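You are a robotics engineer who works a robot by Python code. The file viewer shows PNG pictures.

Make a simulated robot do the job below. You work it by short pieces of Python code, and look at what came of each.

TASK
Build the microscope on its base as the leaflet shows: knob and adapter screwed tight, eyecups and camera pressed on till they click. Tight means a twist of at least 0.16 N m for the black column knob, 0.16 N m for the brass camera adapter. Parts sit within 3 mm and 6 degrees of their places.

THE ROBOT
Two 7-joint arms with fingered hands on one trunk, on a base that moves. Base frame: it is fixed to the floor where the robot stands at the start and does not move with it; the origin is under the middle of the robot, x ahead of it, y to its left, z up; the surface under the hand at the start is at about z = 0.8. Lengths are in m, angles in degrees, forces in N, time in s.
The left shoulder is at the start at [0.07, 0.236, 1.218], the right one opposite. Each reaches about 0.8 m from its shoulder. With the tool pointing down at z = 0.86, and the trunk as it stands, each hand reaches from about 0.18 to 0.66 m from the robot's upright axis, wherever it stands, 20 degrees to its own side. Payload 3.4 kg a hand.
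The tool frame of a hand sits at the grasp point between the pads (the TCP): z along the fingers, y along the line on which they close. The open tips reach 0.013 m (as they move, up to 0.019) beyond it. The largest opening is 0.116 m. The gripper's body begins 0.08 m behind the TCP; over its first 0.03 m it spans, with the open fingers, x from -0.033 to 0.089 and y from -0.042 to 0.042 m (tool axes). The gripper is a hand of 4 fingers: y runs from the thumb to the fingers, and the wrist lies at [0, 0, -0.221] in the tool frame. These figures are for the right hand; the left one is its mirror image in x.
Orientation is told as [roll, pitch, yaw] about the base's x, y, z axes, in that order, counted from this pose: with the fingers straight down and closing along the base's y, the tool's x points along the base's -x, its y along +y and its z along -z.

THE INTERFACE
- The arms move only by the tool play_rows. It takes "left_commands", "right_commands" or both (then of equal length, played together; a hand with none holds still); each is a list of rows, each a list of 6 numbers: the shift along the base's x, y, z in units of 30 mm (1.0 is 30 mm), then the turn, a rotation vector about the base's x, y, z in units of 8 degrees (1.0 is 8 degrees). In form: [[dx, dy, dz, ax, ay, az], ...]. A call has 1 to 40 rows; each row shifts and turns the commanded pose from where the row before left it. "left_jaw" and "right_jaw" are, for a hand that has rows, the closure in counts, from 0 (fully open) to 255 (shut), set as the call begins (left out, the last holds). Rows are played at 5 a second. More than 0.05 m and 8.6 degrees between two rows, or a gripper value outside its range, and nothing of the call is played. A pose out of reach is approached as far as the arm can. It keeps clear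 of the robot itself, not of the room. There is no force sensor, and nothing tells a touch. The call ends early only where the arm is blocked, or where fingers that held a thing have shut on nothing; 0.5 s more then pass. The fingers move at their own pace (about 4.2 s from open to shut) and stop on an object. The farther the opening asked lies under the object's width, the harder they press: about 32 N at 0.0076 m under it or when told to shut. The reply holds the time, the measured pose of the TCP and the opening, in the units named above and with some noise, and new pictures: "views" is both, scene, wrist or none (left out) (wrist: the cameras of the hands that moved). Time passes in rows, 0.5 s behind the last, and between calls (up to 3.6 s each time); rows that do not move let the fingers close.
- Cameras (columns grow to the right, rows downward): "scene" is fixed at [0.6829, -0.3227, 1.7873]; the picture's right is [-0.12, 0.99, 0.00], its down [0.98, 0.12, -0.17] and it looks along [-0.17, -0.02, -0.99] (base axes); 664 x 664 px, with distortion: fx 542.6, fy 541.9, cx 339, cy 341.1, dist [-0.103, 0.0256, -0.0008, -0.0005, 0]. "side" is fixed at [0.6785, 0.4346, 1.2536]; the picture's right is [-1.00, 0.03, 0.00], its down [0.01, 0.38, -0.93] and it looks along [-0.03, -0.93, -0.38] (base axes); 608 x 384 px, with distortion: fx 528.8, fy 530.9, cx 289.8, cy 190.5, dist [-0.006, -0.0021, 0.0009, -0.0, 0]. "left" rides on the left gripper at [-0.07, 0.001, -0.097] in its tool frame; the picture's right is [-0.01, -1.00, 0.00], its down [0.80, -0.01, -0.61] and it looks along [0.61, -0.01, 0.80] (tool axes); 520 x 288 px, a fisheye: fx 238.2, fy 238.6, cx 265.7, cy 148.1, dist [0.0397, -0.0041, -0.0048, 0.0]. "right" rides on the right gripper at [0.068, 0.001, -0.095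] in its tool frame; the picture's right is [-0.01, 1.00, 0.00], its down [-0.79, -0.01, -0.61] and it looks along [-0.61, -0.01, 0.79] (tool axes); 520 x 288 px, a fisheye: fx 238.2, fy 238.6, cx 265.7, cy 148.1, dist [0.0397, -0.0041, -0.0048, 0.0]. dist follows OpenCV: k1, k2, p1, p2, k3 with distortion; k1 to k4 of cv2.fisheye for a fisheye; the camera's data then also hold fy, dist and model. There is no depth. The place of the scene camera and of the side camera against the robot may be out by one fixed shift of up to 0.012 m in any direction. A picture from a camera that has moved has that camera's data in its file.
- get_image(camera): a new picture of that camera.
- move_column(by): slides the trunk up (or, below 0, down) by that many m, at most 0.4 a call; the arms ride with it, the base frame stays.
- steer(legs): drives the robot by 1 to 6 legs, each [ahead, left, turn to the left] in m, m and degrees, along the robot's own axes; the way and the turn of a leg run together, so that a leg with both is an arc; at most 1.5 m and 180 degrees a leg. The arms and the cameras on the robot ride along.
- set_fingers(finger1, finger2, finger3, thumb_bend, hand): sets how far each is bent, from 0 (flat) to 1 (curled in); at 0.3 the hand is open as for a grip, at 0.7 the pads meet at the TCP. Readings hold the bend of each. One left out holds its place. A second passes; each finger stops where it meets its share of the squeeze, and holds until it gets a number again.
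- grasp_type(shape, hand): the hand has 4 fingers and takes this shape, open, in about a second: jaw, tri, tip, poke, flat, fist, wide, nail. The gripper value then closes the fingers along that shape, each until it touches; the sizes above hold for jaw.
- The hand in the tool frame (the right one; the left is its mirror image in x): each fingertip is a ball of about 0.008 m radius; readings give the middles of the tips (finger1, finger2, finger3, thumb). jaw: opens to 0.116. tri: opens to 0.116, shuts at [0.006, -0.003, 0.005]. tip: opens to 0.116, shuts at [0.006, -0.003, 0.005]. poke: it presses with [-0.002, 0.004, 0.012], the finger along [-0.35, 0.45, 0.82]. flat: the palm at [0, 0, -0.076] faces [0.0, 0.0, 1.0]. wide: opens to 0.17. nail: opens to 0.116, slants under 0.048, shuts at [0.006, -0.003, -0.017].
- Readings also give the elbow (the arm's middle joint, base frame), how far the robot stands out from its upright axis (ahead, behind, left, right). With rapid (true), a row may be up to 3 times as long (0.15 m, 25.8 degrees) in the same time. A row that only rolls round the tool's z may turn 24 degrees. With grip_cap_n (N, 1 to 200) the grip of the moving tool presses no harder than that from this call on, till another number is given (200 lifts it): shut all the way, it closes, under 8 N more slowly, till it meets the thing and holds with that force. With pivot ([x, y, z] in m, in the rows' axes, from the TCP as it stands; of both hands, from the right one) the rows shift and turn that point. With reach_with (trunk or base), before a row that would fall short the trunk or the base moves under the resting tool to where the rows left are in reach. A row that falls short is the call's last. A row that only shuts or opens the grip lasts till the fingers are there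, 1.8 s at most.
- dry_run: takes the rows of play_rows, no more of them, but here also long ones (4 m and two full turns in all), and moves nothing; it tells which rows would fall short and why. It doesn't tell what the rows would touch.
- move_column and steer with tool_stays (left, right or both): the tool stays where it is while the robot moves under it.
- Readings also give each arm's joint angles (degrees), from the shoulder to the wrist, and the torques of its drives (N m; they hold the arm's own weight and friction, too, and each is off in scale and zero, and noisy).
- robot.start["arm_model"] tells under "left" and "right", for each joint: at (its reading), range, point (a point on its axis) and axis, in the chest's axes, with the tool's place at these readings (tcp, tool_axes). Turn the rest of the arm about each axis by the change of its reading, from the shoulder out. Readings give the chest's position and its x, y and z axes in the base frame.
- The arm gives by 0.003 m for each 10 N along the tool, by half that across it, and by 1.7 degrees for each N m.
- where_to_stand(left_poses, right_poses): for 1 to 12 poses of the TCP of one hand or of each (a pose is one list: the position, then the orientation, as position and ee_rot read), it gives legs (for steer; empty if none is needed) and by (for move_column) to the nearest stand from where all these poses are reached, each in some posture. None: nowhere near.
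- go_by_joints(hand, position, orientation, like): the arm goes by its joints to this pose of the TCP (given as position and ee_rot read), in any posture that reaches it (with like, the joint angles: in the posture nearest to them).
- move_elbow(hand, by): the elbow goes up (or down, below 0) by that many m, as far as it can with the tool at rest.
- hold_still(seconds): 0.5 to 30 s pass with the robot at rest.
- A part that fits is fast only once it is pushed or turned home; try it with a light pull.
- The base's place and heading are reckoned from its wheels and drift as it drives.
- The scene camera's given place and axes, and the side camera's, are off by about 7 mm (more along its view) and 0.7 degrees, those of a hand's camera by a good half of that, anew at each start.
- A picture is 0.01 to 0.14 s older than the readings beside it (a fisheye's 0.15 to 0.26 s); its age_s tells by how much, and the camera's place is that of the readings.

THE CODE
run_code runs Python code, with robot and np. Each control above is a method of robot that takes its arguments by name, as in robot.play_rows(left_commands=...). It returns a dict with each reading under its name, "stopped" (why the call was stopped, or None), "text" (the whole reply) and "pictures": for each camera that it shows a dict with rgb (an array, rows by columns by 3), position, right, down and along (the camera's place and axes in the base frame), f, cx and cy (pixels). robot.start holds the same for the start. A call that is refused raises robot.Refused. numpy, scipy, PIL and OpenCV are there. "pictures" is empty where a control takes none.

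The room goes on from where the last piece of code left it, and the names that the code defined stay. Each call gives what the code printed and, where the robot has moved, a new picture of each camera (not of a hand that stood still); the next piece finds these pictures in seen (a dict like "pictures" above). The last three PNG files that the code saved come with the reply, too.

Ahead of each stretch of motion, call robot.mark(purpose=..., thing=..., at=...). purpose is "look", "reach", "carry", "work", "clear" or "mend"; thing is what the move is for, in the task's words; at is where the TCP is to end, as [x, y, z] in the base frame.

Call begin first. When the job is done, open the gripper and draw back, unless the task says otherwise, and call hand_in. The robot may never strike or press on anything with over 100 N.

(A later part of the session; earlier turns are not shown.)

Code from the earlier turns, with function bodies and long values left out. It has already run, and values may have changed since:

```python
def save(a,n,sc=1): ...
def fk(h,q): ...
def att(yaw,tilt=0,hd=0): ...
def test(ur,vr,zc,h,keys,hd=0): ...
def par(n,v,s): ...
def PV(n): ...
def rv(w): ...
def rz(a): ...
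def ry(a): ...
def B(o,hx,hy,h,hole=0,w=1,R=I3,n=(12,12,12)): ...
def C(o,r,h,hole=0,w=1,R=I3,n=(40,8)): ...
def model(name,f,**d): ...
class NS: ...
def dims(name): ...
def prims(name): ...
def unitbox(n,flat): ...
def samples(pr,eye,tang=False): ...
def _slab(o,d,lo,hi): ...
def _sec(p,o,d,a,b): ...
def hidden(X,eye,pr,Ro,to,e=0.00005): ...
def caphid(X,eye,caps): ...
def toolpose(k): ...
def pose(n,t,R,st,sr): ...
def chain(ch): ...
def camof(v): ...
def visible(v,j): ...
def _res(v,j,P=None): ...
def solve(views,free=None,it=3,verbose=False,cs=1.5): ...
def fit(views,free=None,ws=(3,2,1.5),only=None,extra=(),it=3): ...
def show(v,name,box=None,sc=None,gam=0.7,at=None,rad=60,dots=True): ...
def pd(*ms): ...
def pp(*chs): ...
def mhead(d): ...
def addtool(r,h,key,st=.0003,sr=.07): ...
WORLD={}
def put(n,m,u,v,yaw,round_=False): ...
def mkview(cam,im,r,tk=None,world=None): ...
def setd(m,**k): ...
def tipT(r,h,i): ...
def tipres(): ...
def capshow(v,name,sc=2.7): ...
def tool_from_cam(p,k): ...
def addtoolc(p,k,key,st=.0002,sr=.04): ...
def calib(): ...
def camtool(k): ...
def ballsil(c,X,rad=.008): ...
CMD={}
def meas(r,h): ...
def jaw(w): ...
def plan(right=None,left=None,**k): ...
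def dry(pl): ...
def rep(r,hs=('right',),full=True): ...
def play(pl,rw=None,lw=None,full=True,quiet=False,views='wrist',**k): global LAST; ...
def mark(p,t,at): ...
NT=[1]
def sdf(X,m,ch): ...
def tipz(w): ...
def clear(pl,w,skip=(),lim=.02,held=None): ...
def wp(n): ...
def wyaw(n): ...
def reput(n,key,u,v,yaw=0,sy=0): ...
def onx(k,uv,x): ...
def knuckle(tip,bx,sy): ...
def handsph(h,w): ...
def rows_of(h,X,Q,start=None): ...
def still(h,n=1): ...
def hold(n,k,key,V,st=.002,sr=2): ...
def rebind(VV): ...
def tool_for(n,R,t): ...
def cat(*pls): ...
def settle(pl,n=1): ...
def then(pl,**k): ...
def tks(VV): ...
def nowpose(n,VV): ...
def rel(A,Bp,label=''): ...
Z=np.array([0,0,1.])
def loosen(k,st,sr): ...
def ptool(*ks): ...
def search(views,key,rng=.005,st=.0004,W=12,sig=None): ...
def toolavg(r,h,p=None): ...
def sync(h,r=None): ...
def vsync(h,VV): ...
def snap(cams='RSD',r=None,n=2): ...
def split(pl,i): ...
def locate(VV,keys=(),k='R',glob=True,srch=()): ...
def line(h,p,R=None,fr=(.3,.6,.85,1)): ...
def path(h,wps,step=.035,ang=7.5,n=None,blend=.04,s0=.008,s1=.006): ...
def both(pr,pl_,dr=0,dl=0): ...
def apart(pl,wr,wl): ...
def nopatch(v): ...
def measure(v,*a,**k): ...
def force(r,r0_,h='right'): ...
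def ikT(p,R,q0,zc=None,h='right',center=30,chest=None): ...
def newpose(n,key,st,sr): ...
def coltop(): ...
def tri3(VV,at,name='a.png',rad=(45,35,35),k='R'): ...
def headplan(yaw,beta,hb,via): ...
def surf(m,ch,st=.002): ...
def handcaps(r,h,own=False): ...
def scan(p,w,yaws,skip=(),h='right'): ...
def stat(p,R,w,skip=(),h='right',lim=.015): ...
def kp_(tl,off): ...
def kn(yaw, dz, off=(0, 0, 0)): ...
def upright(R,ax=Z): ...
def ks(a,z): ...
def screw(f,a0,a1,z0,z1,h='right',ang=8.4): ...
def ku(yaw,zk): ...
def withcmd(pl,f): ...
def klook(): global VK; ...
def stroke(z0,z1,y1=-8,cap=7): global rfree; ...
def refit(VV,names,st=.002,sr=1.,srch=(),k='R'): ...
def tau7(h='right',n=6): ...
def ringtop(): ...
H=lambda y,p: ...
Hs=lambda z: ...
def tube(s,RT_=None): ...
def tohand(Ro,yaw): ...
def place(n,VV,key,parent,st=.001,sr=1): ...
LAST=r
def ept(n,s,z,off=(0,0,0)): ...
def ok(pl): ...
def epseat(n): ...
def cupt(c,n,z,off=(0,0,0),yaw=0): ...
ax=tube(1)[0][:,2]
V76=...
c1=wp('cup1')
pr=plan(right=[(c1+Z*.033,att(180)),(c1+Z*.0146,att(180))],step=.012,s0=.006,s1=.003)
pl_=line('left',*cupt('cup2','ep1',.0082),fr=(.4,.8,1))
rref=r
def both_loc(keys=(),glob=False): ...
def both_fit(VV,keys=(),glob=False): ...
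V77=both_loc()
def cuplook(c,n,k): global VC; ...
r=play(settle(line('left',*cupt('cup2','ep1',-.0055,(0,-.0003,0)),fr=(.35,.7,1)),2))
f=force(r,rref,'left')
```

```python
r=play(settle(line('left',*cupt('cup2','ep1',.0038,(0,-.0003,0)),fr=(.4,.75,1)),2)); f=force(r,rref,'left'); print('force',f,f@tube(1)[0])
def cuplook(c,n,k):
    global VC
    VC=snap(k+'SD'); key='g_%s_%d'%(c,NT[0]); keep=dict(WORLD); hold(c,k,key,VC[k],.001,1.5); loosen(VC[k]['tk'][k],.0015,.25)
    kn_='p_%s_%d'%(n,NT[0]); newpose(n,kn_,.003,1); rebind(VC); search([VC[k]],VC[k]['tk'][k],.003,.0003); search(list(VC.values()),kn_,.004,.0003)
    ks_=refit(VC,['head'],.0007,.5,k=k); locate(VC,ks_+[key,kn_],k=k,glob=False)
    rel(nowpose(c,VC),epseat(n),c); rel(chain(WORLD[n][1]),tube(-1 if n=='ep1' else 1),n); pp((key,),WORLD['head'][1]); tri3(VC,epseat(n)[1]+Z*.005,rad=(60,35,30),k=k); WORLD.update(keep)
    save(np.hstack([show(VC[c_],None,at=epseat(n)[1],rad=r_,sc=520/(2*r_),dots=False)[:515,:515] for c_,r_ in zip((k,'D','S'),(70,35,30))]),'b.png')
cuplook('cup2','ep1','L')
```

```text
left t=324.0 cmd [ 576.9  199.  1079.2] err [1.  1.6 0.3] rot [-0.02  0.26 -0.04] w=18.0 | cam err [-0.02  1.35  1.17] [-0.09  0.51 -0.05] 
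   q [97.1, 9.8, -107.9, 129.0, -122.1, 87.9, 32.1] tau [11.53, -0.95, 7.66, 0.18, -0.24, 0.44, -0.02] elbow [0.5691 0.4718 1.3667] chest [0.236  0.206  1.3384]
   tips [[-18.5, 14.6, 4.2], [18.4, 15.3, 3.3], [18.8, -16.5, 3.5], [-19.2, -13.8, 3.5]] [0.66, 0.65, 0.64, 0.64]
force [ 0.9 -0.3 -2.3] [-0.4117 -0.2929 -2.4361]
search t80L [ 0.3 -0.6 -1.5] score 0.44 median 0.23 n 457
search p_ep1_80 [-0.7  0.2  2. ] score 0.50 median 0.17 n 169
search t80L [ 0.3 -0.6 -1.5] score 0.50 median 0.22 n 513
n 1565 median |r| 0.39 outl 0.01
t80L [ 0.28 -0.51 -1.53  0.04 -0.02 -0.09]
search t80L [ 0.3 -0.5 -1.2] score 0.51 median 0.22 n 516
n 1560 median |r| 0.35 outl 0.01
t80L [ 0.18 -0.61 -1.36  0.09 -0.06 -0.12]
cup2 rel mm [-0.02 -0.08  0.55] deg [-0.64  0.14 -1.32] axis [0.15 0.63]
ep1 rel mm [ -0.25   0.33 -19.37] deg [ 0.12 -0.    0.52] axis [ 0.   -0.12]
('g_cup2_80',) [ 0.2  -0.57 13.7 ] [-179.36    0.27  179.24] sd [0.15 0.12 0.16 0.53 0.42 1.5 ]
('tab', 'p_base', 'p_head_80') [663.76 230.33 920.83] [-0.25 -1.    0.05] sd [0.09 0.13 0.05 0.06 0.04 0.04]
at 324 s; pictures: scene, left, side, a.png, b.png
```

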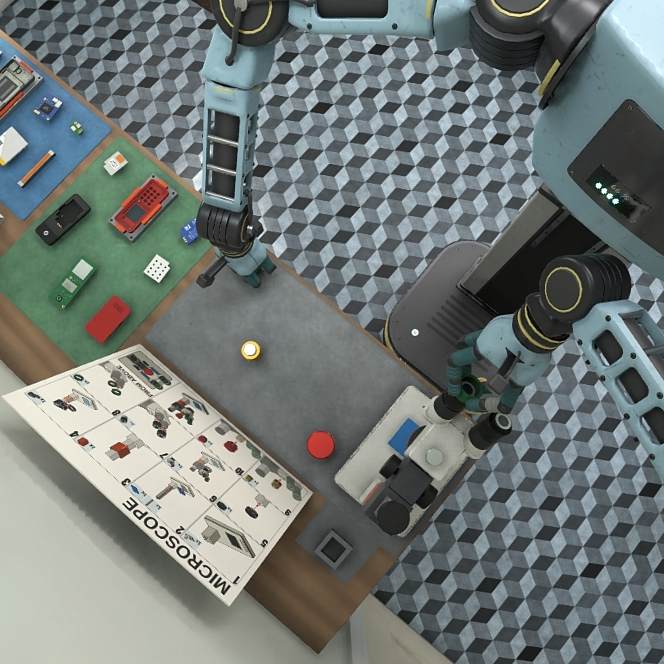

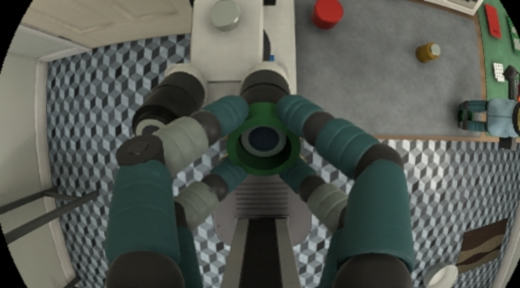

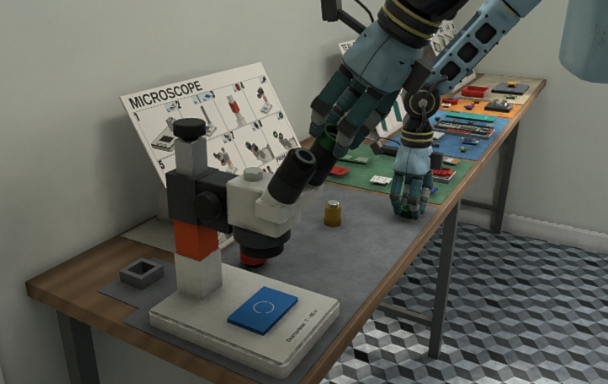

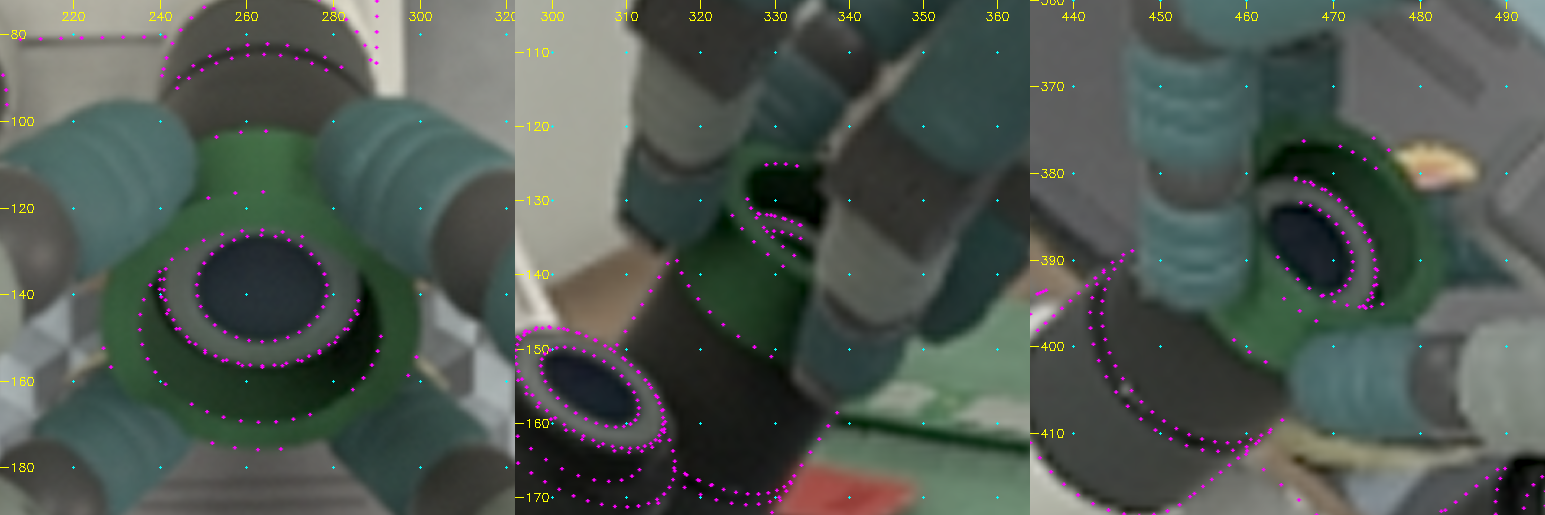

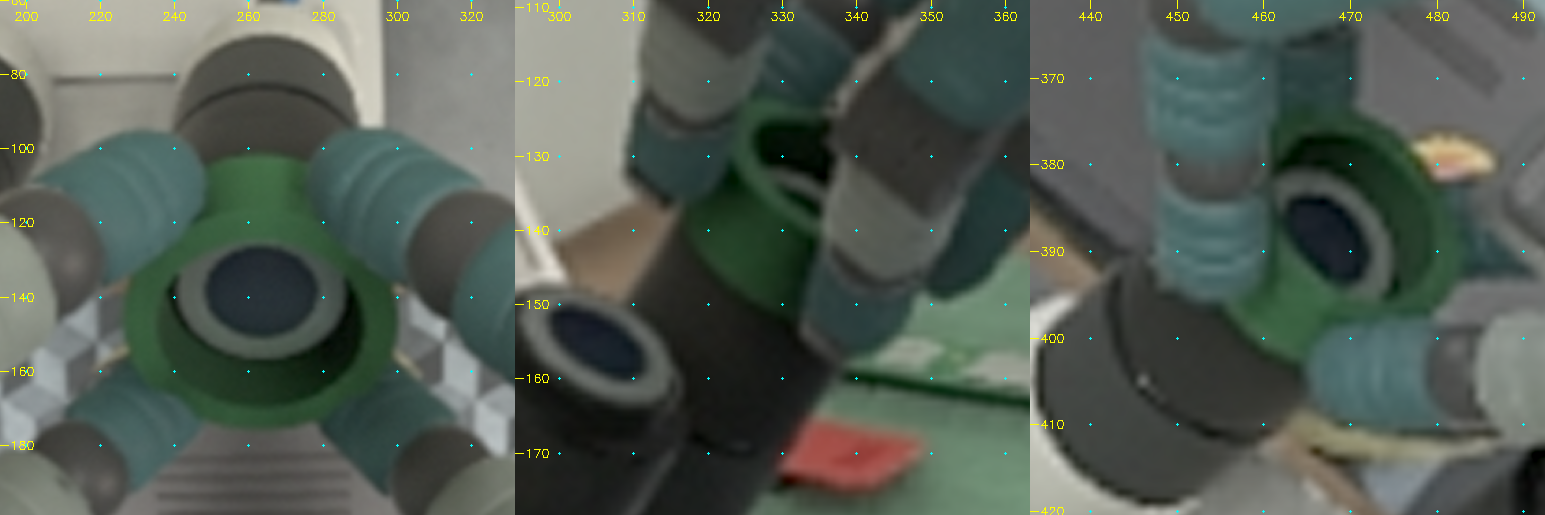

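```python
r=play(settle(line('left',*cupt('cup2','ep1',-.001,(0,-.0003,0)),fr=(.5,1)),1),full=False); f=force(r,rref,'left'); print('force',f@tube(1)[0])
pose('p_cup2_on',[0,0,.048],np.eye(3),.0005,.7); pL,RL=CMD['left']; WORLD['cup2']=('cup',WORLD['ep1'][1]+('p_cup2_on',))
V81=snap('RSD'); hold('cup1','R','g_cup1',V81['R'],.002,2); rebind(V81); fit([V81['R']],['g_cup1'],ws=(4,3,2,1.5),only=['g_cup1']); pp(('g_cup1',)); tri3(V81,c1+Z*.01,'b.png',rad=(80,40,35))
p0,R0=CMD['right']
pr=plan(right=[(p0+Z*.03,R0),((.62,-.14,.93),att(180,1,0)),((.62,.03,1.06),att(180,5,0)),((.605,.15,1.125),att(180,15,0)),((.575,.22,1.128),att(180,26,0)),cupt('cup1','ep2',.034,(.002,-.006,0),180),cupt('cup1','ep2',.016,(0,.002,0),180)],step=.034,s0=.006,s1=.004)
pl_=line('left',pL+ax*.0015,RL,fr=(.4,.7,.9,1))
pl_=then(pl_,left=[(pL+ax*.034,RL),((.612,.25,1.14),att(0,20,0)),((.68,.36,1.195),att(0,8,0)),((.71,.47,1.26),att(0))],step=.032,s0=.006,s1=.008)
print(len(pr['right'][0]),len(pl_['left'][0]))
pl=settle(both(pr,pl_,3,0),3); clear(pl,{'right':.014,'left':.036}); d=apart(pl,.014,.036); print(ok(pl))
```

```text
left t=325.2 cmd [ 579.3  199.  1075. ] err [-0.1  1.6  2. ] rot [-0.02  0.26 -0.04] w=18.2 | cam err [-0.88  0.71  1.67] [-0.09  0.4   0.04] 
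force [-1.0817  0.0005  2.2803]
n 53 median |r| 0.27 outl 0.0
('g_cup1',) [ 0.6   0.17 12.83] [-179.55   -0.49    0.02] sd [0.28 0.12 0.31 0.54 0.41 2.  ]
24 20
right clear: ['ep2-held 9.7mm@27.0', 'ep2-tip 12.2mm@27.0', 'table-held 1.5mm@0.0', 'table-tip 1.6mm@0.0']
left clear: ['ep1-tip 8.1mm@0.0', 'ep2-tip 17.1mm@0.0', 'cup2-tip 5.3mm@0.0']
apart [315. 315. 315. 314. 313. 311. 300. 285. 279. 274. 271. 269. 268. 268. 270. 271. 274. 273. 263. 249. 232. 209. 192. 185. 182. 181. 180. 180. 180. 180.]
True
at 325 s; pictures: scene, side, b.png
```

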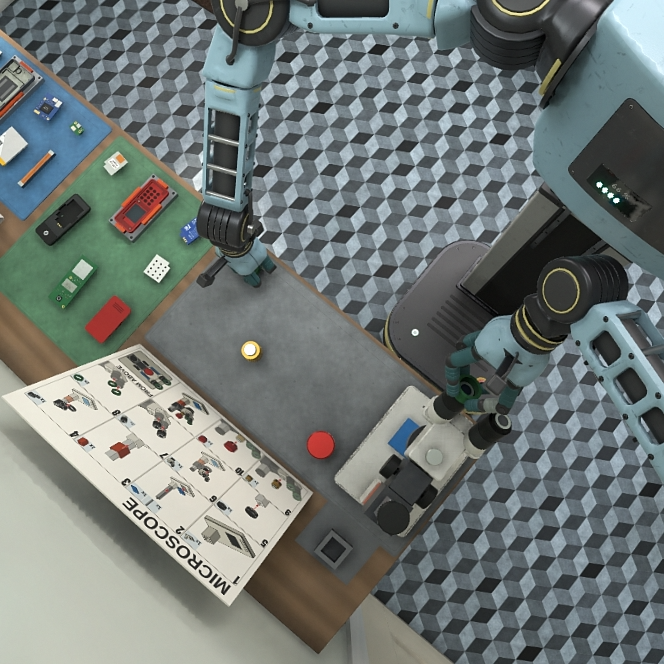

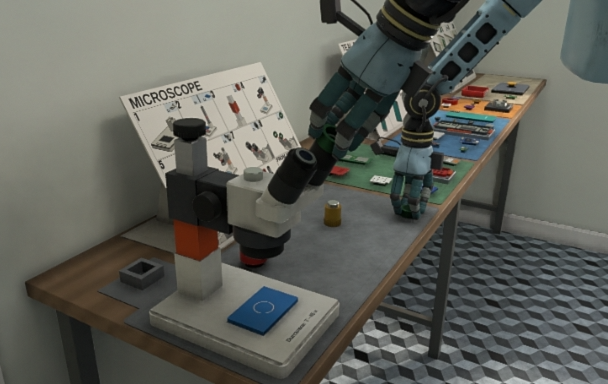

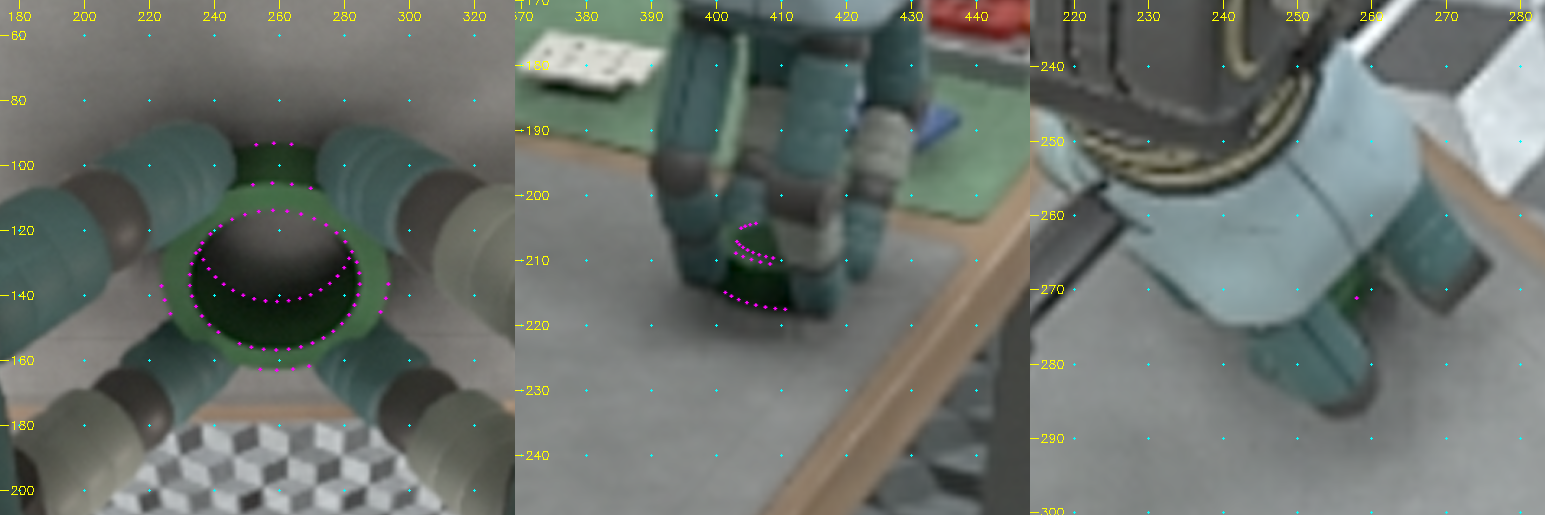

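```python
pl_=line('left',pL+ax*.0015,RL,fr=(.3,.55,.75,.9,1))
pl_=then(pl_,left=[(pL+ax*.034,RL),((.612,.25,1.14),att(0,20,0)),((.68,.36,1.195),att(0,8,0)),((.71,.47,1.26),att(0))],step=.032,s0=.005,s1=.008)
pl=settle(both(pr,pl_,3,0),3); d=apart(pl,.014,.036)
if ok(pl):
    mark('carry','second eyecup',cupt('cup1','ep2',0,yaw=180)[0])
    r=play(pl,lw=.036)
    V82=snap('RSD'); hold('cup1','R','g_cup1b',V82['R'],.001,2); loosen(V82['R']['tk']['R'],.0015,.25); ks_=refit(V82,['head','ep1','ep2'],.0007,.7)
    locate(V82,ks_+['g_cup1b','p_cup2_on'],glob=True)
    rel(nowpose('cup1',V82),epseat('ep2'),'cup1'); rel(chain(WORLD['ep1'][1]),tube(-1),'ep1'); rel(chain(WORLD['cup2'][1]),epseat('ep1'),'cup2');  rel(chain(WORLD['ep2'][1]),tube(1),'ep2')
    tri3(V82,epseat('ep2')[1]+Z*.01,rad=(100,50,55))
```

```text
apart [315. 315. 315. 314. 312. 308. 295. 273. 254. 243. 235. 230. 228. 226. 225. 225. 226. 228. 232. 233. 225. 209. 192. 185. 182. 181. 180. 180. 180. 180.]
right t=333.4 cmd [ 570.4  264.5 1088.8] err [ 0.1 -1.4 -1.7] rot [ 0.03  0.25 -0.5 ] w=20.0 | cam err [ 0.13 -1.6  -0.56] [-0.03  0.17 -0.25] 
   q [97.0, 1.8, -104.8, 122.1, -117.0, 91.4, 34.9] tau [9.15, 0.23, 5.45, -0.66, -0.32, 0.31, 0.01] elbow [0.5835 0.0005 1.3647] chest [0.2355 0.2083 1.3386]
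   tips [[19.4, 14.7, 2.7], [-19.3, 14.7, 3.5], [-19.3, -15.1, 2.9], [19.2, -14.8, 2.9]] [0.66, 0.66, 0.66, 0.63]
left t=333.4 cmd [ 710.  470. 1260.] err [ 0.7  0.3 -0.5] rot [0.1 0.3 0.2] w=37.0 | cam err [0.65 0.14 0.52] [0.1  0.42 0.23] 
   q [107.9, 51.0, -88.1, 93.6, -77.5, 105.2, -47.1] tau [13.07, -1.88, 8.15, -0.98, 0.0, 0.01, -0.04] elbow [0.4792 0.644  1.3979] chest [0.2355 0.2083 1.3386]
   tips [[-18.6, 26.4, 3.5], [19.5, 26.1, 4.0], [19.0, -25.7, 4.7], [-18.5, -25.4, 4.7]] [0.58, 0.57, 0.58, 0.58]
search t82R [ 0.3 -0.9 -0.3] score 0.45 median 0.20 n 547
n 1523 median |r| 0.42 outl 0.01
t82R [ 0.25 -0.83 -0.7   0.02 -0.22 -0.1 ]
search t82R [ 0.2 -0.8 -0.7] score 0.47 median 0.21 n 547
n 1515 median |r| 0.4 outl 0.01
n 95978 median |r| 0.29 outl 0.01
t82R [ 0.34 -0.91 -1.04  0.01 -0.24 -0.13]
cup1 rel mm [-0.09 -0.01 14.38] deg [-1.15  2.48 -0.28] axis [2.48 1.15]
ep1 rel mm [  0.15   1.1  -21.82] deg [ 1.27 -0.79  0.51] axis [-0.78 -1.28]
cup2 rel mm [-0.07  0.16  0.59] deg [-0.41  0.43 -0.  ] axis [0.43 0.41]
ep2 rel mm [  1.24   1.08 -21.51] deg [ 1.33 -1.84 -0.06] axis [-1.84 -1.33]
at 333 s; pictures: scene, right, left, side, a.png
```

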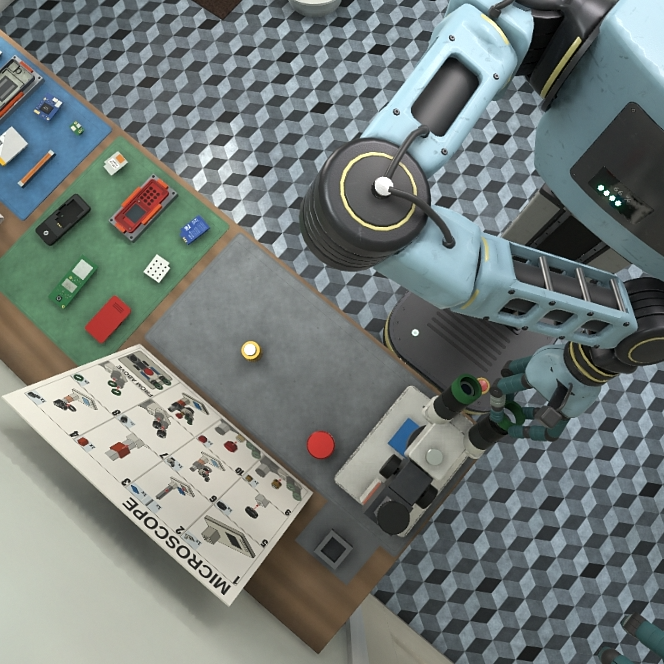

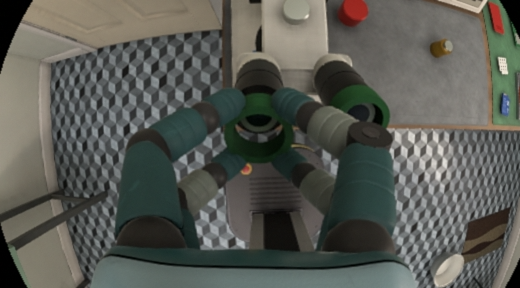

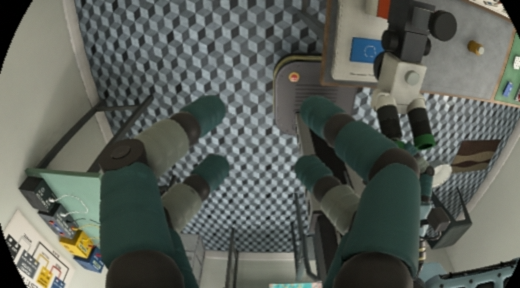

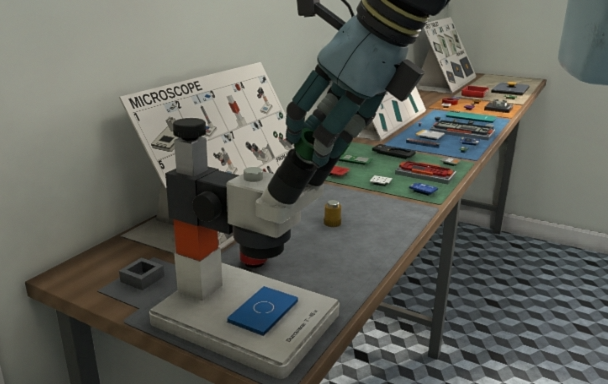

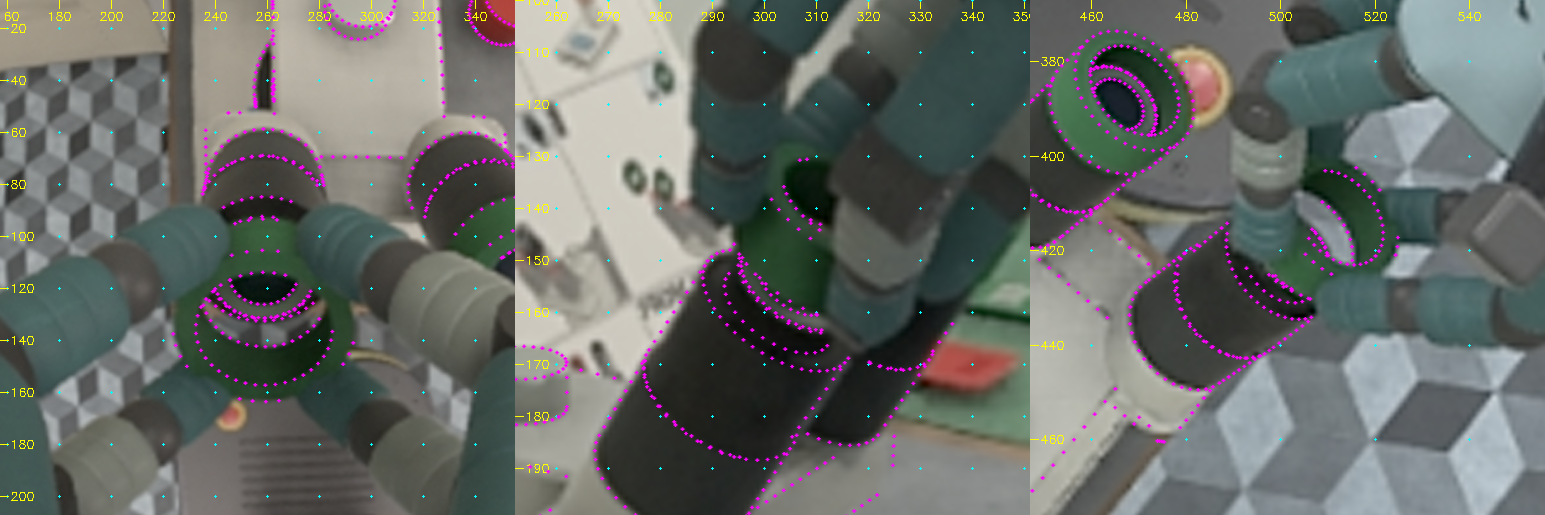

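```python
vsync('right',V82); rref=V82['R']['r']; mark('work','second eyecup',cupt('cup1','ep2',0,yaw=180)[0])
ct=lambda z:cupt('cup1','ep2',z,(.0003,0,0),180)
r=play(settle(plan(right=[ct(.009),ct(.0005)],step=.004,ang=1,s0=.003,s1=.002,blend=.001),2)); f=force(r,rref); print('force',f@tube(1)[0])
cuplook('cup1','ep2','R')
if np.linalg.norm(f)<3.5:
    r=play(settle(line('right',*ct(-.0055),fr=(.35,.7,1)),2)); f=force(r,rref); print('force',f@tube(1)[0])
    cuplook('cup1','ep2','R')
```

```text
vsync [ 0.47 -2.4  -2.18] [ 0.01 -0.03 -0.51]
right t=335.5 cmd [ 578.6  262.5 1075.1] err [-0.8 -0.9  2.1] rot [-0.07 -0.09  0.45] w=20.0 | cam err [0.36 0.9  2.82] [-0.11  0.07  0.54] 
   q [96.4, 1.5, -106.9, 121.0, -119.2, 90.3, 34.4] tau [9.46, 1.02, 4.74, -0.69, -0.28, 0.35, 0.0] elbow [0.5829 0.0034 1.3603] chest [0.2357 0.2098 1.3376]
   tips [[19.4, 14.7, 2.7], [-19.3, 14.7, 3.5], [-19.3, -15.1, 2.9], [19.2, -14.8, 2.9]] [0.66, 0.66, 0.66, 0.63]
force [-0.0337  0.4015  1.8862]
search t83R [-0.9 -0.6 -1.2] score 0.46 median 0.20 n 427
search p_ep2_83 [-0.4  0.2 -0.1] score 0.47 median 0.16 n 194
search t83R [-0.9 -0.6 -1.5] score 0.45 median 0.20 n 486
n 1396 median |r| 0.37 outl 0.01
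t83R [-1.05 -0.56 -1.81 -0.03 -0.21 -0.2 ]
search t83R [-1.  -0.6 -1.8] score 0.47 median 0.20 n 482
n 1400 median |r| 0.36 outl 0.01
t83R [-1.01 -0.71 -1.77 -0.01 -0.18 -0.18]
cup1 rel mm [-0.18 -0.78  1.5 ] deg [-2.77  0.91  0.47] axis [0.89 2.77]
ep2 rel mm [  0.78   1.75 -21.33] deg [ 2.08 -1.46 -0.09] axis [-1.46 -2.08]
('g_cup1_83',) [ 0.4   0.17 12.79] [-179.74   -0.24    0.04] sd [0.15 0.11 0.17 0.48 0.41 1.5 ]
('tab', 'p_base', 'p_head_83') [663.85 230.46 920.66] [-0.07 -1.07  0.16] sd [0.11 0.13 0.05 0.06 0.05 0.05]
right t=337.1 cmd [ 581.7  262.5 1070. ] err [-3.5  2.   5.4] rot [ 0.01 -0.09  0.6 ] w=20.2 | cam err [-3.23  1.01  5.45] [-0.05 -0.04  0.6 ] 
   q [96.2, 1.6, -107.3, 120.5, -119.6, 89.7, 34.0] tau [8.43, 2.57, 1.93, -1.59, -0.01, 0.4, -0.02] elbow [0.5877 0.0015 1.3597] chest [0.2352 0.2097 1.3385]
   tips [[19.4, 14.7, 2.7], [-19.3, 14.7, 3.5], [-19.3, -15.1, 2.9], [19.2, -14.8, 2.9]] [0.66, 0.67, 0.66, 0.63]
force [ 0.7899  1.5057 10.8378]
search t84R [-0.  -1.8 -0.9] score 0.47 median 0.20 n 425
search p_ep2_84 [-0.4  0.2 -0.7] score 0.47 median 0.16 n 171
search t84R [-0.3 -1.8 -0.6] score 0.46 median 0.20 n 481
n 1384 median |r| 0.4 outl 0.01
t84R [-0.46 -1.34 -1.06 -0.01 -0.12 -0.18]
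search t84R [-0.5 -1.3 -1.1] score 0.49 median 0.20 n 476
n 1382 median |r| 0.37 outl 0.01
t84R [-0.37 -1.46 -1.24 -0.   -0.13 -0.18]
cup1 rel mm [-0.05 -0.05  0.54] deg [-2.04  1.79  0.44] axis [1.79 2.04]
ep2 rel mm [  0.7    1.78 -21.38] deg [ 2.15 -1.56 -0.08] axis [-1.56 -2.15]
('g_cup1_84',) [ 0.29 -0.1  12.31] [-179.14    0.44    0.02] sd [0.14 0.11 0.16 0.5  0.46 1.5 ]
('tab', 'p_base', 'p_head_84') [663.87 230.58 920.43] [-0.15 -1.17  0.14] sd [0.11 0.13 0.06 0.06 0.05 0.05]
at 337 s; pictures: scene, right, side, a.png, b.png
```

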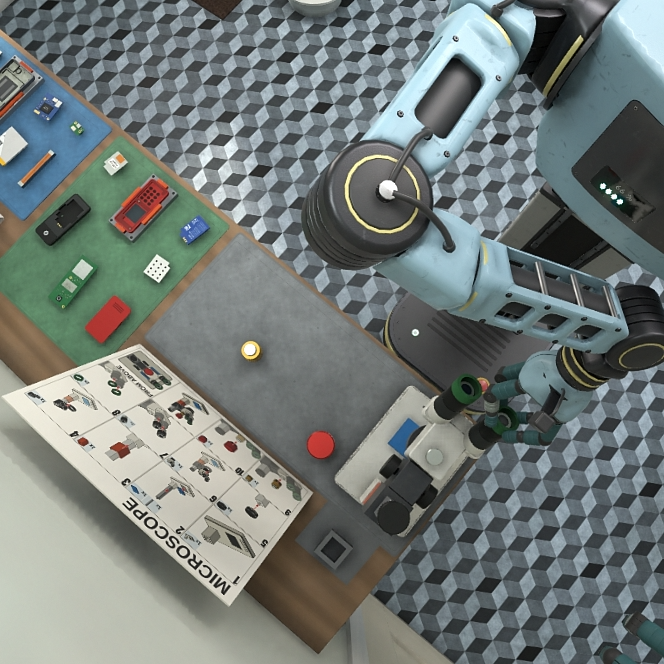

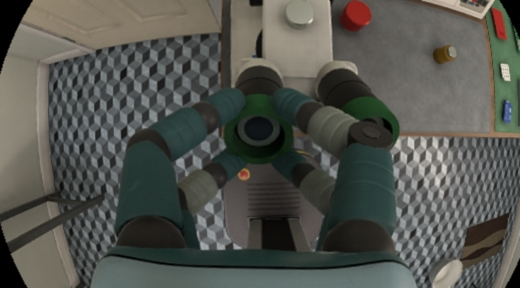

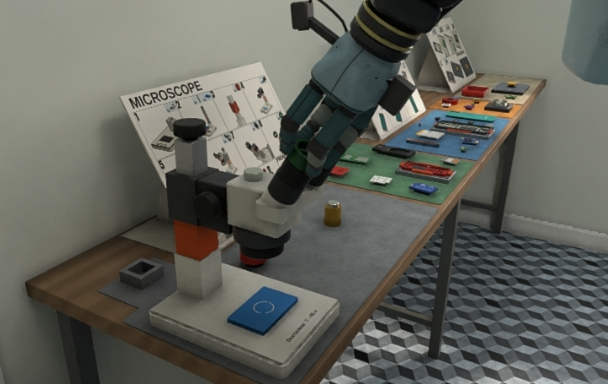

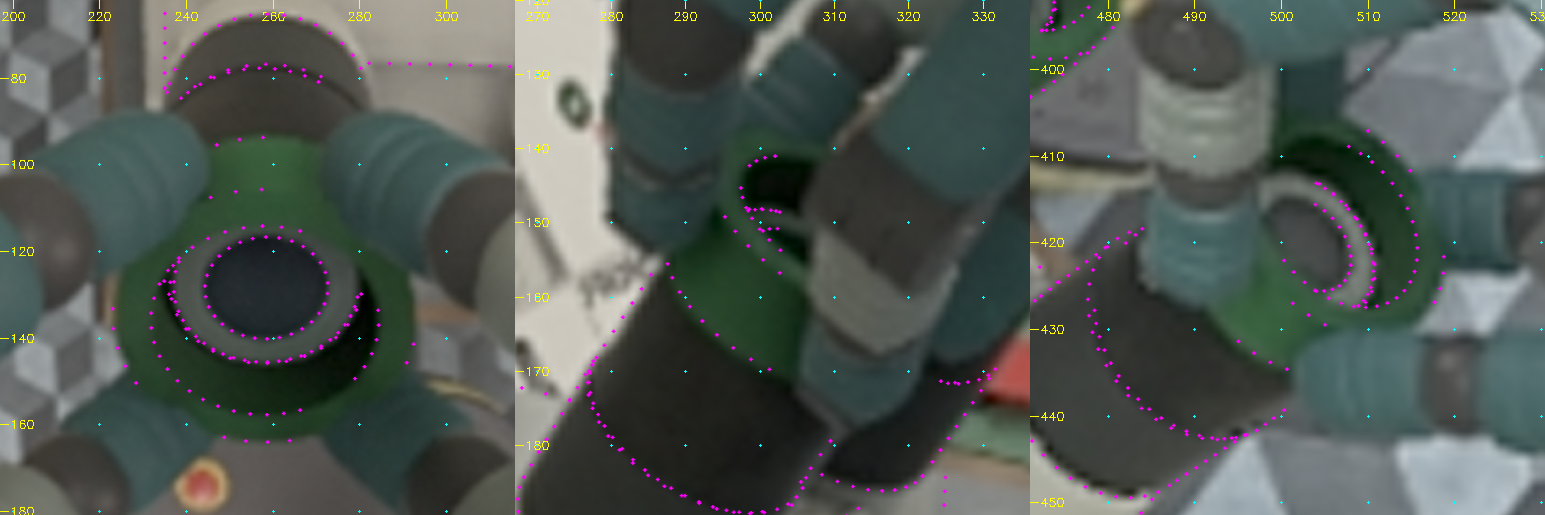

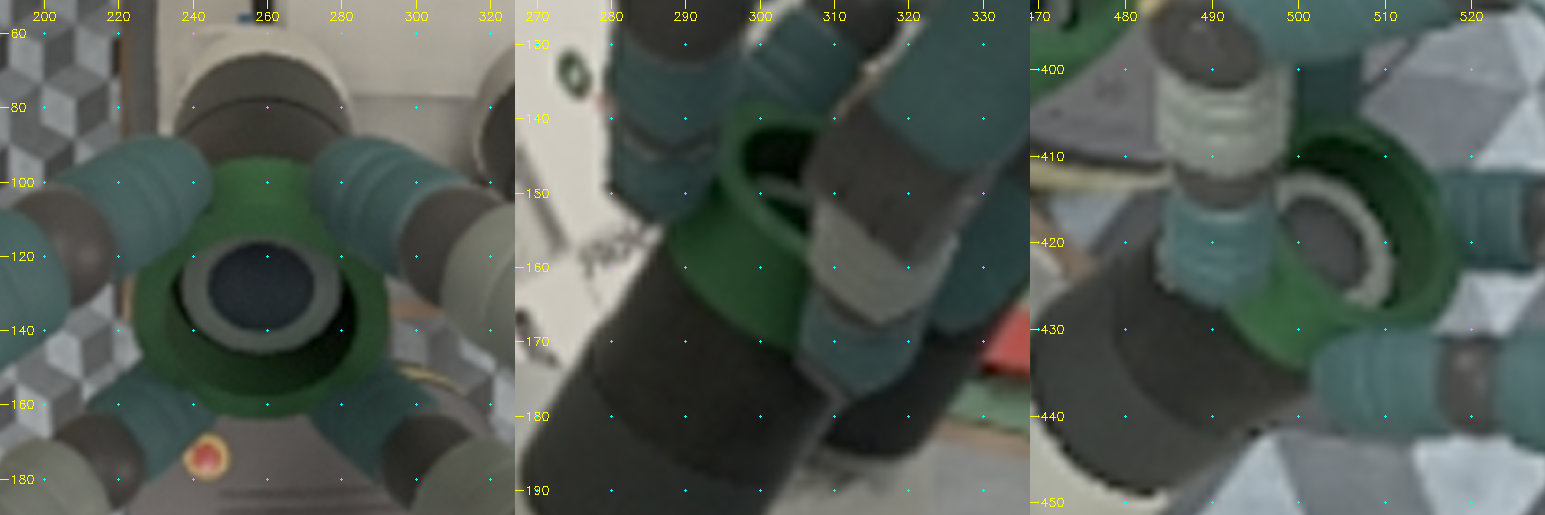

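```python
r=play(settle(line('right',*ct(.0036),fr=(.4,.75,1)),2)); f=force(r,rref); print('force',f@tube(1)[0])
cuplook('cup1','ep2','R')
```

```text
right t=338.8 cmd [ 577.   262.5 1077.8] err [-0.6  0.4  2.7] rot [-0.07  0.01  0.55] w=19.6 | cam err [-1.01  1.17  2.06] [-0.03  0.08  0.47] 
   q [96.5, 1.5, -106.5, 121.2, -118.8, 90.6, 34.4] tau [9.71, 0.3, 5.65, -0.62, -0.47, 0.41, -0.01] elbow [0.5821 0.0005 1.3618] chest [0.2361 0.2085 1.3395]
   tips [[19.4, 14.7, 2.7], [-19.3, 14.7, 3.5], [-19.3, -15.1, 2.9], [19.2, -14.8, 2.9]] [0.66, 0.66, 0.66, 0.64]
force [-0.7372  0.0017 -0.8406]
search t85R [-0.  -1.2 -0. ] score 0.40 median 0.20 n 431
search p_ep2_85 [-1.9 -0.1  2. ] score 0.39 median 0.17 n 200
search t85R [ 0.3 -1.2 -1.2] score 0.43 median 0.20 n 492
n 1439 median |r| 0.4 outl 0.01
t85R [ 0.55 -1.12 -1.9  -0.07 -0.22 -0.24]
search t85R [ 0.6 -1.1 -1.9] score 0.47 median 0.20 n 490
n 1436 median |r| 0.36 outl 0.0
t85R [ 0.54 -1.22 -1.84 -0.06 -0.2  -0.21]
cup1 rel mm [ 0.18 -0.09  0.72] deg [-0.22  0.73  0.46] axis [0.73 0.22]
ep2 rel mm [  0.38  -0.41 -18.53] deg [-0.18 -0.94 -0.06] axis [-0.94  0.18]
('g_cup1_85',) [ 0.43  0.01 13.06] [-179.43    0.18    0.03] sd [0.15 0.12 0.17 0.52 0.49 1.5 ]
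('tab', 'p_base', 'p_head_85') [663.81 230.46 920.81] [-0.05 -0.96  0.13] sd [0.11 0.13 0.05 0.06 0.05 0.05]
at 339 s; pictures: scene, right, side, a.png, b.png
```

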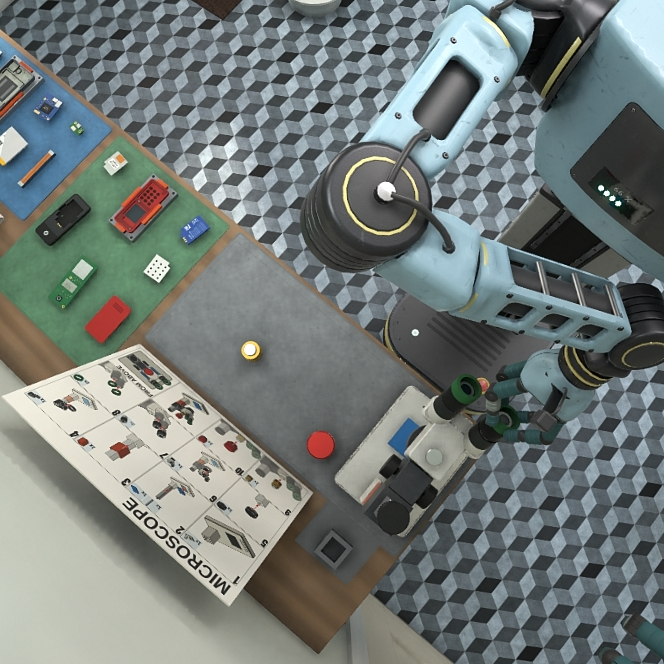

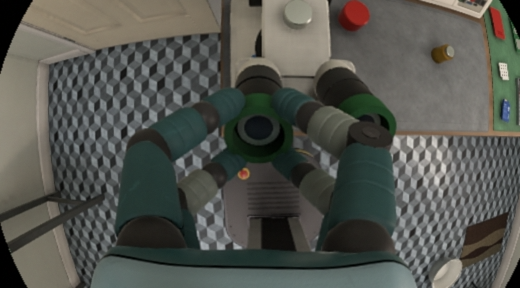

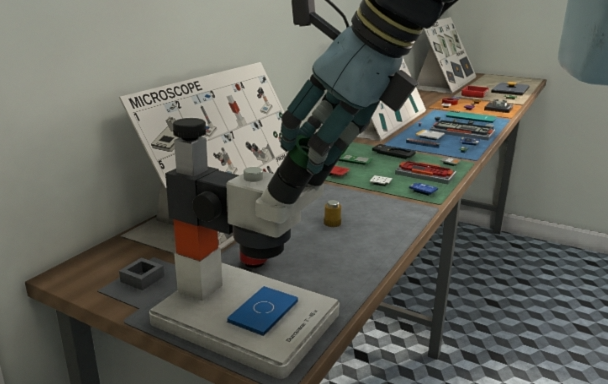

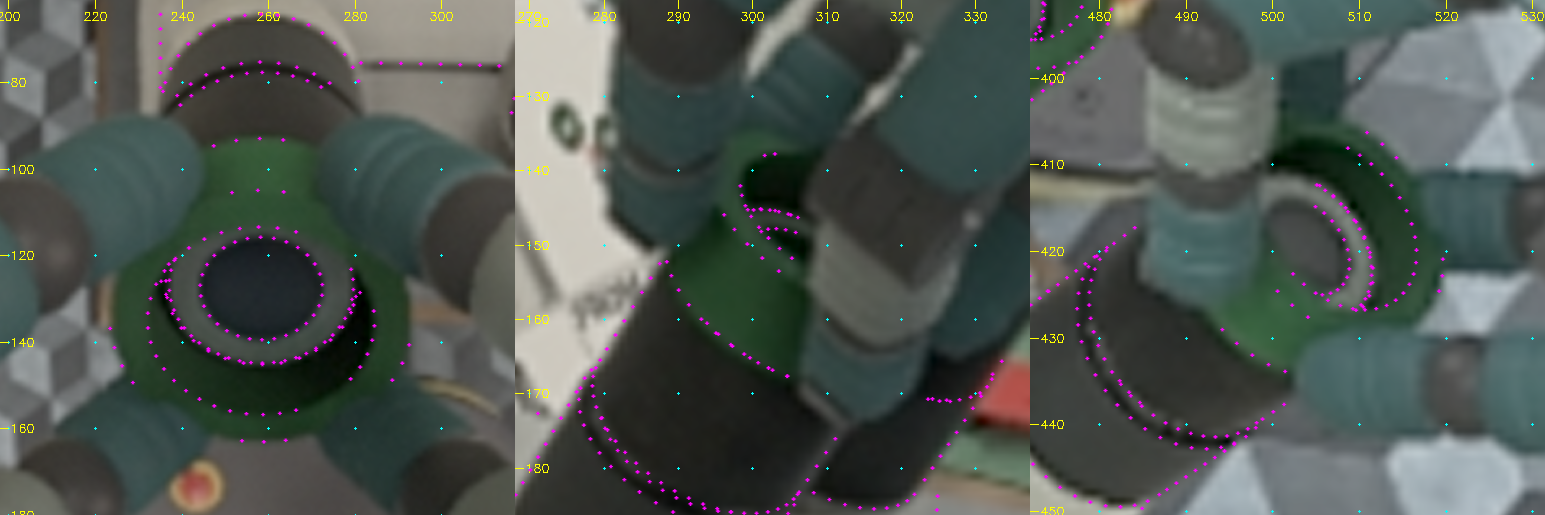

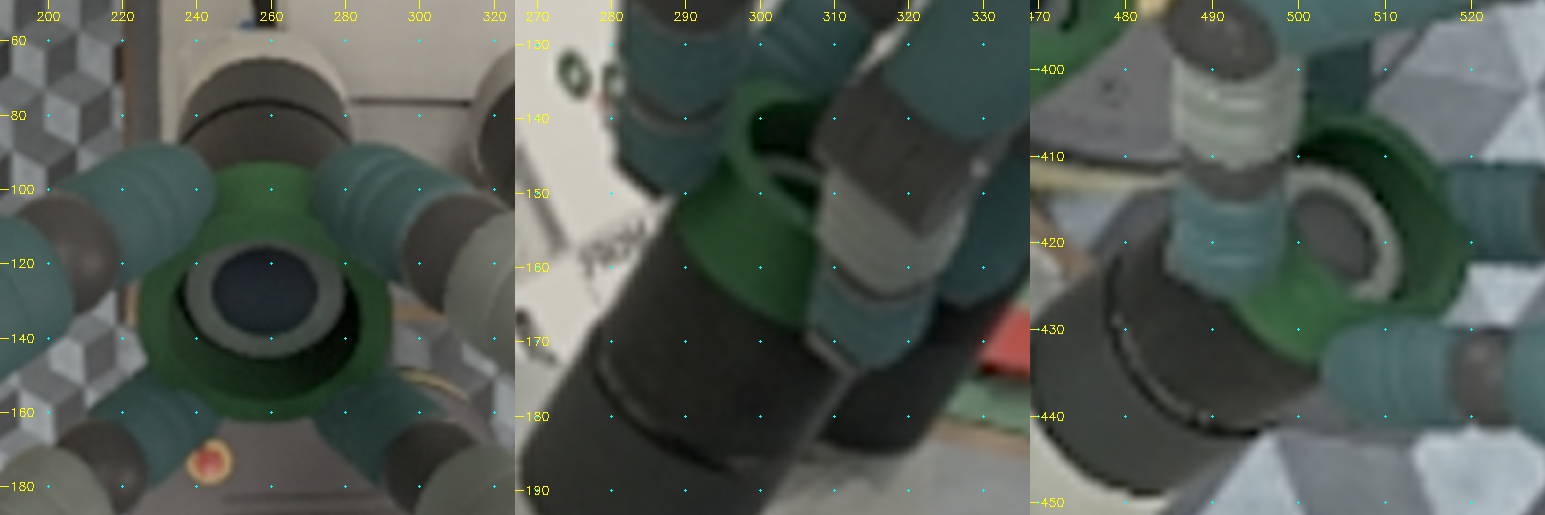

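```python
r=play(settle(line('right',*cupt('cup1','ep2',-.001,(.0005,0,0),180),fr=(.5,1)),1),full=False); f=force(r,rref); print('force',f@tube(1)[0])
pose('p_cup1_on',[0,0,.048],np.eye(3),.0005,.7); WORLD['cup1']=('cup',WORLD['ep2'][1]+('p_cup1_on',))
def stud():
    R,t=chain(WORLD['head'][1]); d=dims('head'); return R,t+R@np.array([d.sx,0,d.z2])
ad=wp('adp'); p0,R0=CMD['right']; q=np.array(LAST['right_joint angles']); print(ad,stud()[1])
for y in (180,220,255): o=ikT(ad+Z*.03,att(y),q); q=o[0]; print(y,o)
for y in (290,330,340,270,180,90,10,0): o=ikT(stud()[1]+Z*.033,att(y),q); q=o[0]; print(y,o)
for y in range(0,360,30): print(y,stat(stud()[1]+Z*.029,stud()[0]@att(y),.032,lim=.02))
pl=line('right',p0+ax*.0015,R0,fr=(.3,.6,.85,1))
pl=then(pl,right=[(p0+ax*.032,R0),((.592,.21,1.135),att(182,21,0)),((.65,.10,1.10),att(200,8,0)),((.715,-.04,.98),att(235,1,0)),(ad+[0,.008,.105],att(252)),(ad+Z*.072,att(255))],step=.034,s0=.005,s1=.005)
pl=settle(pl,3); clear(pl,.034); print(ok(pl))
```

```text
right t=340.0 cmd [ 579.5  262.5 1073.9] err [-1.3  0.5  3.4] rot [-0.07  0.01  0.55] w=19.5 | cam err [-0.36  0.88  3.61] [-0.16  0.11  0.57] 
force [-0.7721  0.0032  1.0459]
[ 0.7298 -0.1018  0.8028] [0.674  0.2307 1.0144]
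180 (array([  63.,   45., -103.,   67.,  -97.,   53.,  -62.]), np.float64(0.0), 44, array([ 0.5 , -0.19,  1.24]))
220 (array([  60.,   45.,  -97.,   67., -100.,   56., -102.]), np.float64(0.0), 50, array([ 0.5 , -0.19,  1.23]))
255 (array([  59.,   45.,  -96.,   67., -101.,   56., -137.]), np.float64(0.0), 35, array([ 0.5 , -0.19,  1.23]))
290 (array([  89.,   14., -101.,   90.,  -91.,   79., -122.]), np.float64(0.0), 36, array([ 0.58, -0.05,  1.33]))
330 (array([  90.,   14., -103.,   90.,  -90.,   77., -162.]), np.float64(0.0), 10, array([ 0.58, -0.05,  1.34]))
340 (array([  90.,   14., -102.,   90.,  -90.,   78., -172.]), np.float64(0.0001), 0, array([ 0.58, -0.05,  1.33]))
270 (array([  91.,   14., -103.,   90.,  -89.,   77., -102.]), np.float64(0.0), 37, array([ 0.58, -0.05,  1.34]))
180 (array([  91.,   14., -103.,   90.,  -89.,   77.,  -12.]), np.float64(0.0), 37, array([ 0.58, -0.05,  1.34]))
90 (array([  91.,   14., -103.,   90.,  -89.,   77.,   78.]), np.float64(0.0), 37, array([ 0.58, -0.05,  1.34]))
10 (array([  92.,   13., -105.,   90.,  -88.,   75.,  158.]), np.float64(0.0), 14, array([ 0.58, -0.05,  1.34]))
0 (array([ 110.,    5., -125.,   90.,  -67.,   58.,  164.]), np.float64(0.0), 8, array([ 0.57, -0.02,  1.42]))
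0 ['head-tip 15.1']
30 ['ep2-mid 19.9', 'head-tip 15.0']
60 ['head-tip 15.0']
90 ['ep1-mid 19.8', 'ep2-mid 19.5', 'cup1-prox 19.8', 'cup2-prox 19.9', 'head-tip 15.1']
120 ['head-tip 15.0']
150 ['head-tip 15.0']
180 ['head-tip 15.1']
210 ['ep2-mid 19.9', 'head-tip 15.0']
240 ['head-tip 15.0']
270 ['ep1-mid 19.8', 'ep2-mid 19.5', 'cup1-prox 19.8', 'cup2-prox 19.9', 'head-tip 15.1']
300 ['head-tip 15.0']
330 ['head-tip 15.0']
right clear: ['ep1-tip 18.4mm@0.0', 'ep2-tip 7.0mm@0.0', 'cup1-tip 4.0mm@5.0', 'cup2-mid 11.2mm@0.0']
True
at 340 s; pictures: scene, side
```

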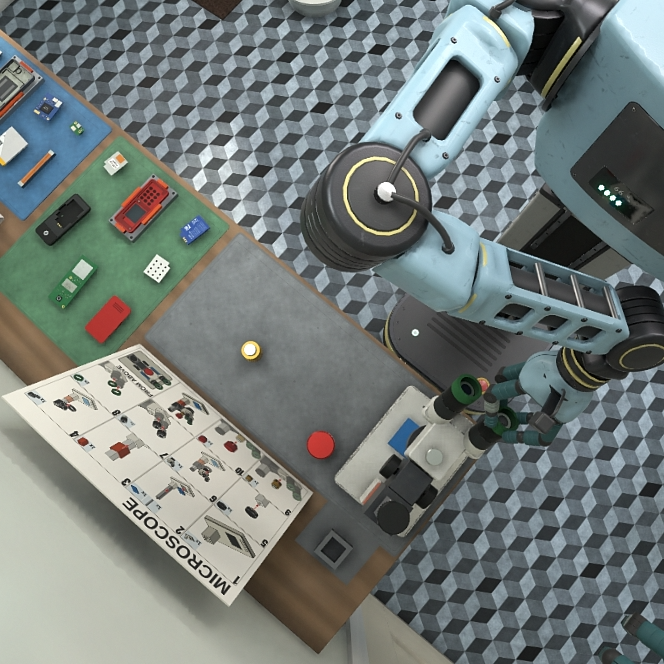

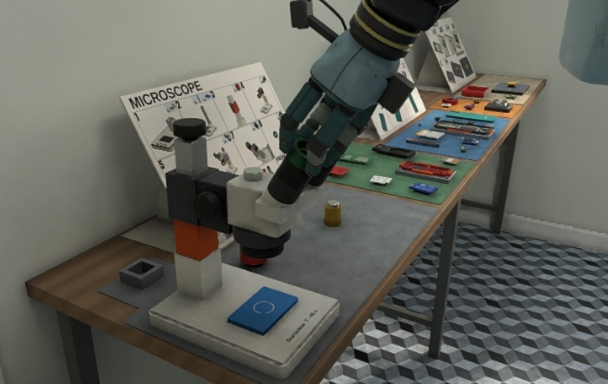

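```python
mark('reach','brass camera adapter',ad+Z*.03)
r=play(pl,rw=.035)
V86=snap('RSD'); loosen(V86['R']['tk']['R'],.0015,.25); ks_=refit(V86,['head','ep1','ep2'],.001,1.); locate(V86,ks_+['p_cup1_on','p_cup2_on'],glob=True)
rel(chain(WORLD['ep1'][1]),tube(-1),'ep1'); rel(chain(WORLD['cup2'][1]),epseat('ep1'),'cup2');  rel(chain(WORLD['ep2'][1]),tube(1),'ep2'); rel(chain(WORLD['cup1'][1]),epseat('ep2'),'cup1'); pp(WORLD['head'][1])
Rd,td=rel(toolpose(V86['R']['tk']['R']),nowpose('adp',V86),'tool')
tri3(V86,ad+Z*.03,rad=(80,40,40)); tri3(V86,(tube(1)[1]+tube(-1)[1])/2+Z*.01,'b.png',rad=(80,55,50),k='x')
```

```text
right t=347.4 cmd [ 729.8 -101.8  874.8] err [0.1 0.7 1.8] rot [0.24 0.14 0.2 ] w=35.7 | cam err [-1.13  1.18  2.4 ] [0.24 0.21 0.2 ] 
   q [74.4, 49.9, -111.5, 78.1, -93.8, 55.3, -132.1] tau [12.33, 1.33, 4.66, -0.18, -0.02, 0.04, 0.0] elbow [ 0.499  -0.2117  1.276 ] chest [0.2374 0.2068 1.336 ]
   tips [[20.2, 24.7, 5.3], [-19.3, 26.0, 4.6], [-18.7, -24.7, 3.5], [18.4, -25.5, 4.8]] [0.58, 0.58, 0.58, 0.58]
search t86R [-0.9 -1.8 -1.2] score 0.28 median 0.13 n 124
n 1305 median |r| 0.35 outl 0.01
t86R [-0.78 -2.3  -1.98  0.23  0.18 -0.  ]
search t86R [-0.8 -2.  -1.4] score 0.28 median 0.14 n 124
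n 1313 median |r| 0.33 outl 0.01
n 98922 median |r| 0.29 outl 0.01
t86R [-0.75 -2.26 -1.94  0.25  0.18 -0.  ]
ep1 rel mm [  0.26   0.89 -21.66] deg [ 1.26 -0.56  0.52] axis [-0.56 -1.26]
cup2 rel mm [-0.07  0.14  0.54] deg [-0.67  0.48  0.  ] axis [0.48 0.67]
ep2 rel mm [  0.65   1.23 -21.28] deg [ 1.53 -1.24 -0.05] axis [-1.24 -1.53]
cup1 rel mm [-0.15  0.05  0.51] deg [-1.    1.47  0.  ] axis [1.47 1.  ]
('tab', 'p_base', 'p_head_86') [663.85 229.99 920.81] [-0.26 -1.   -0.  ] sd [0.14 0.18 0.08 0.1  0.08 0.07]
tool rel mm [-1.29 -1.38 72.14] deg [-142.13 -109.46   -0.03] axis [-0.36  0.49]
at 347 s; pictures: scene, right, side, a.png, b.png
```

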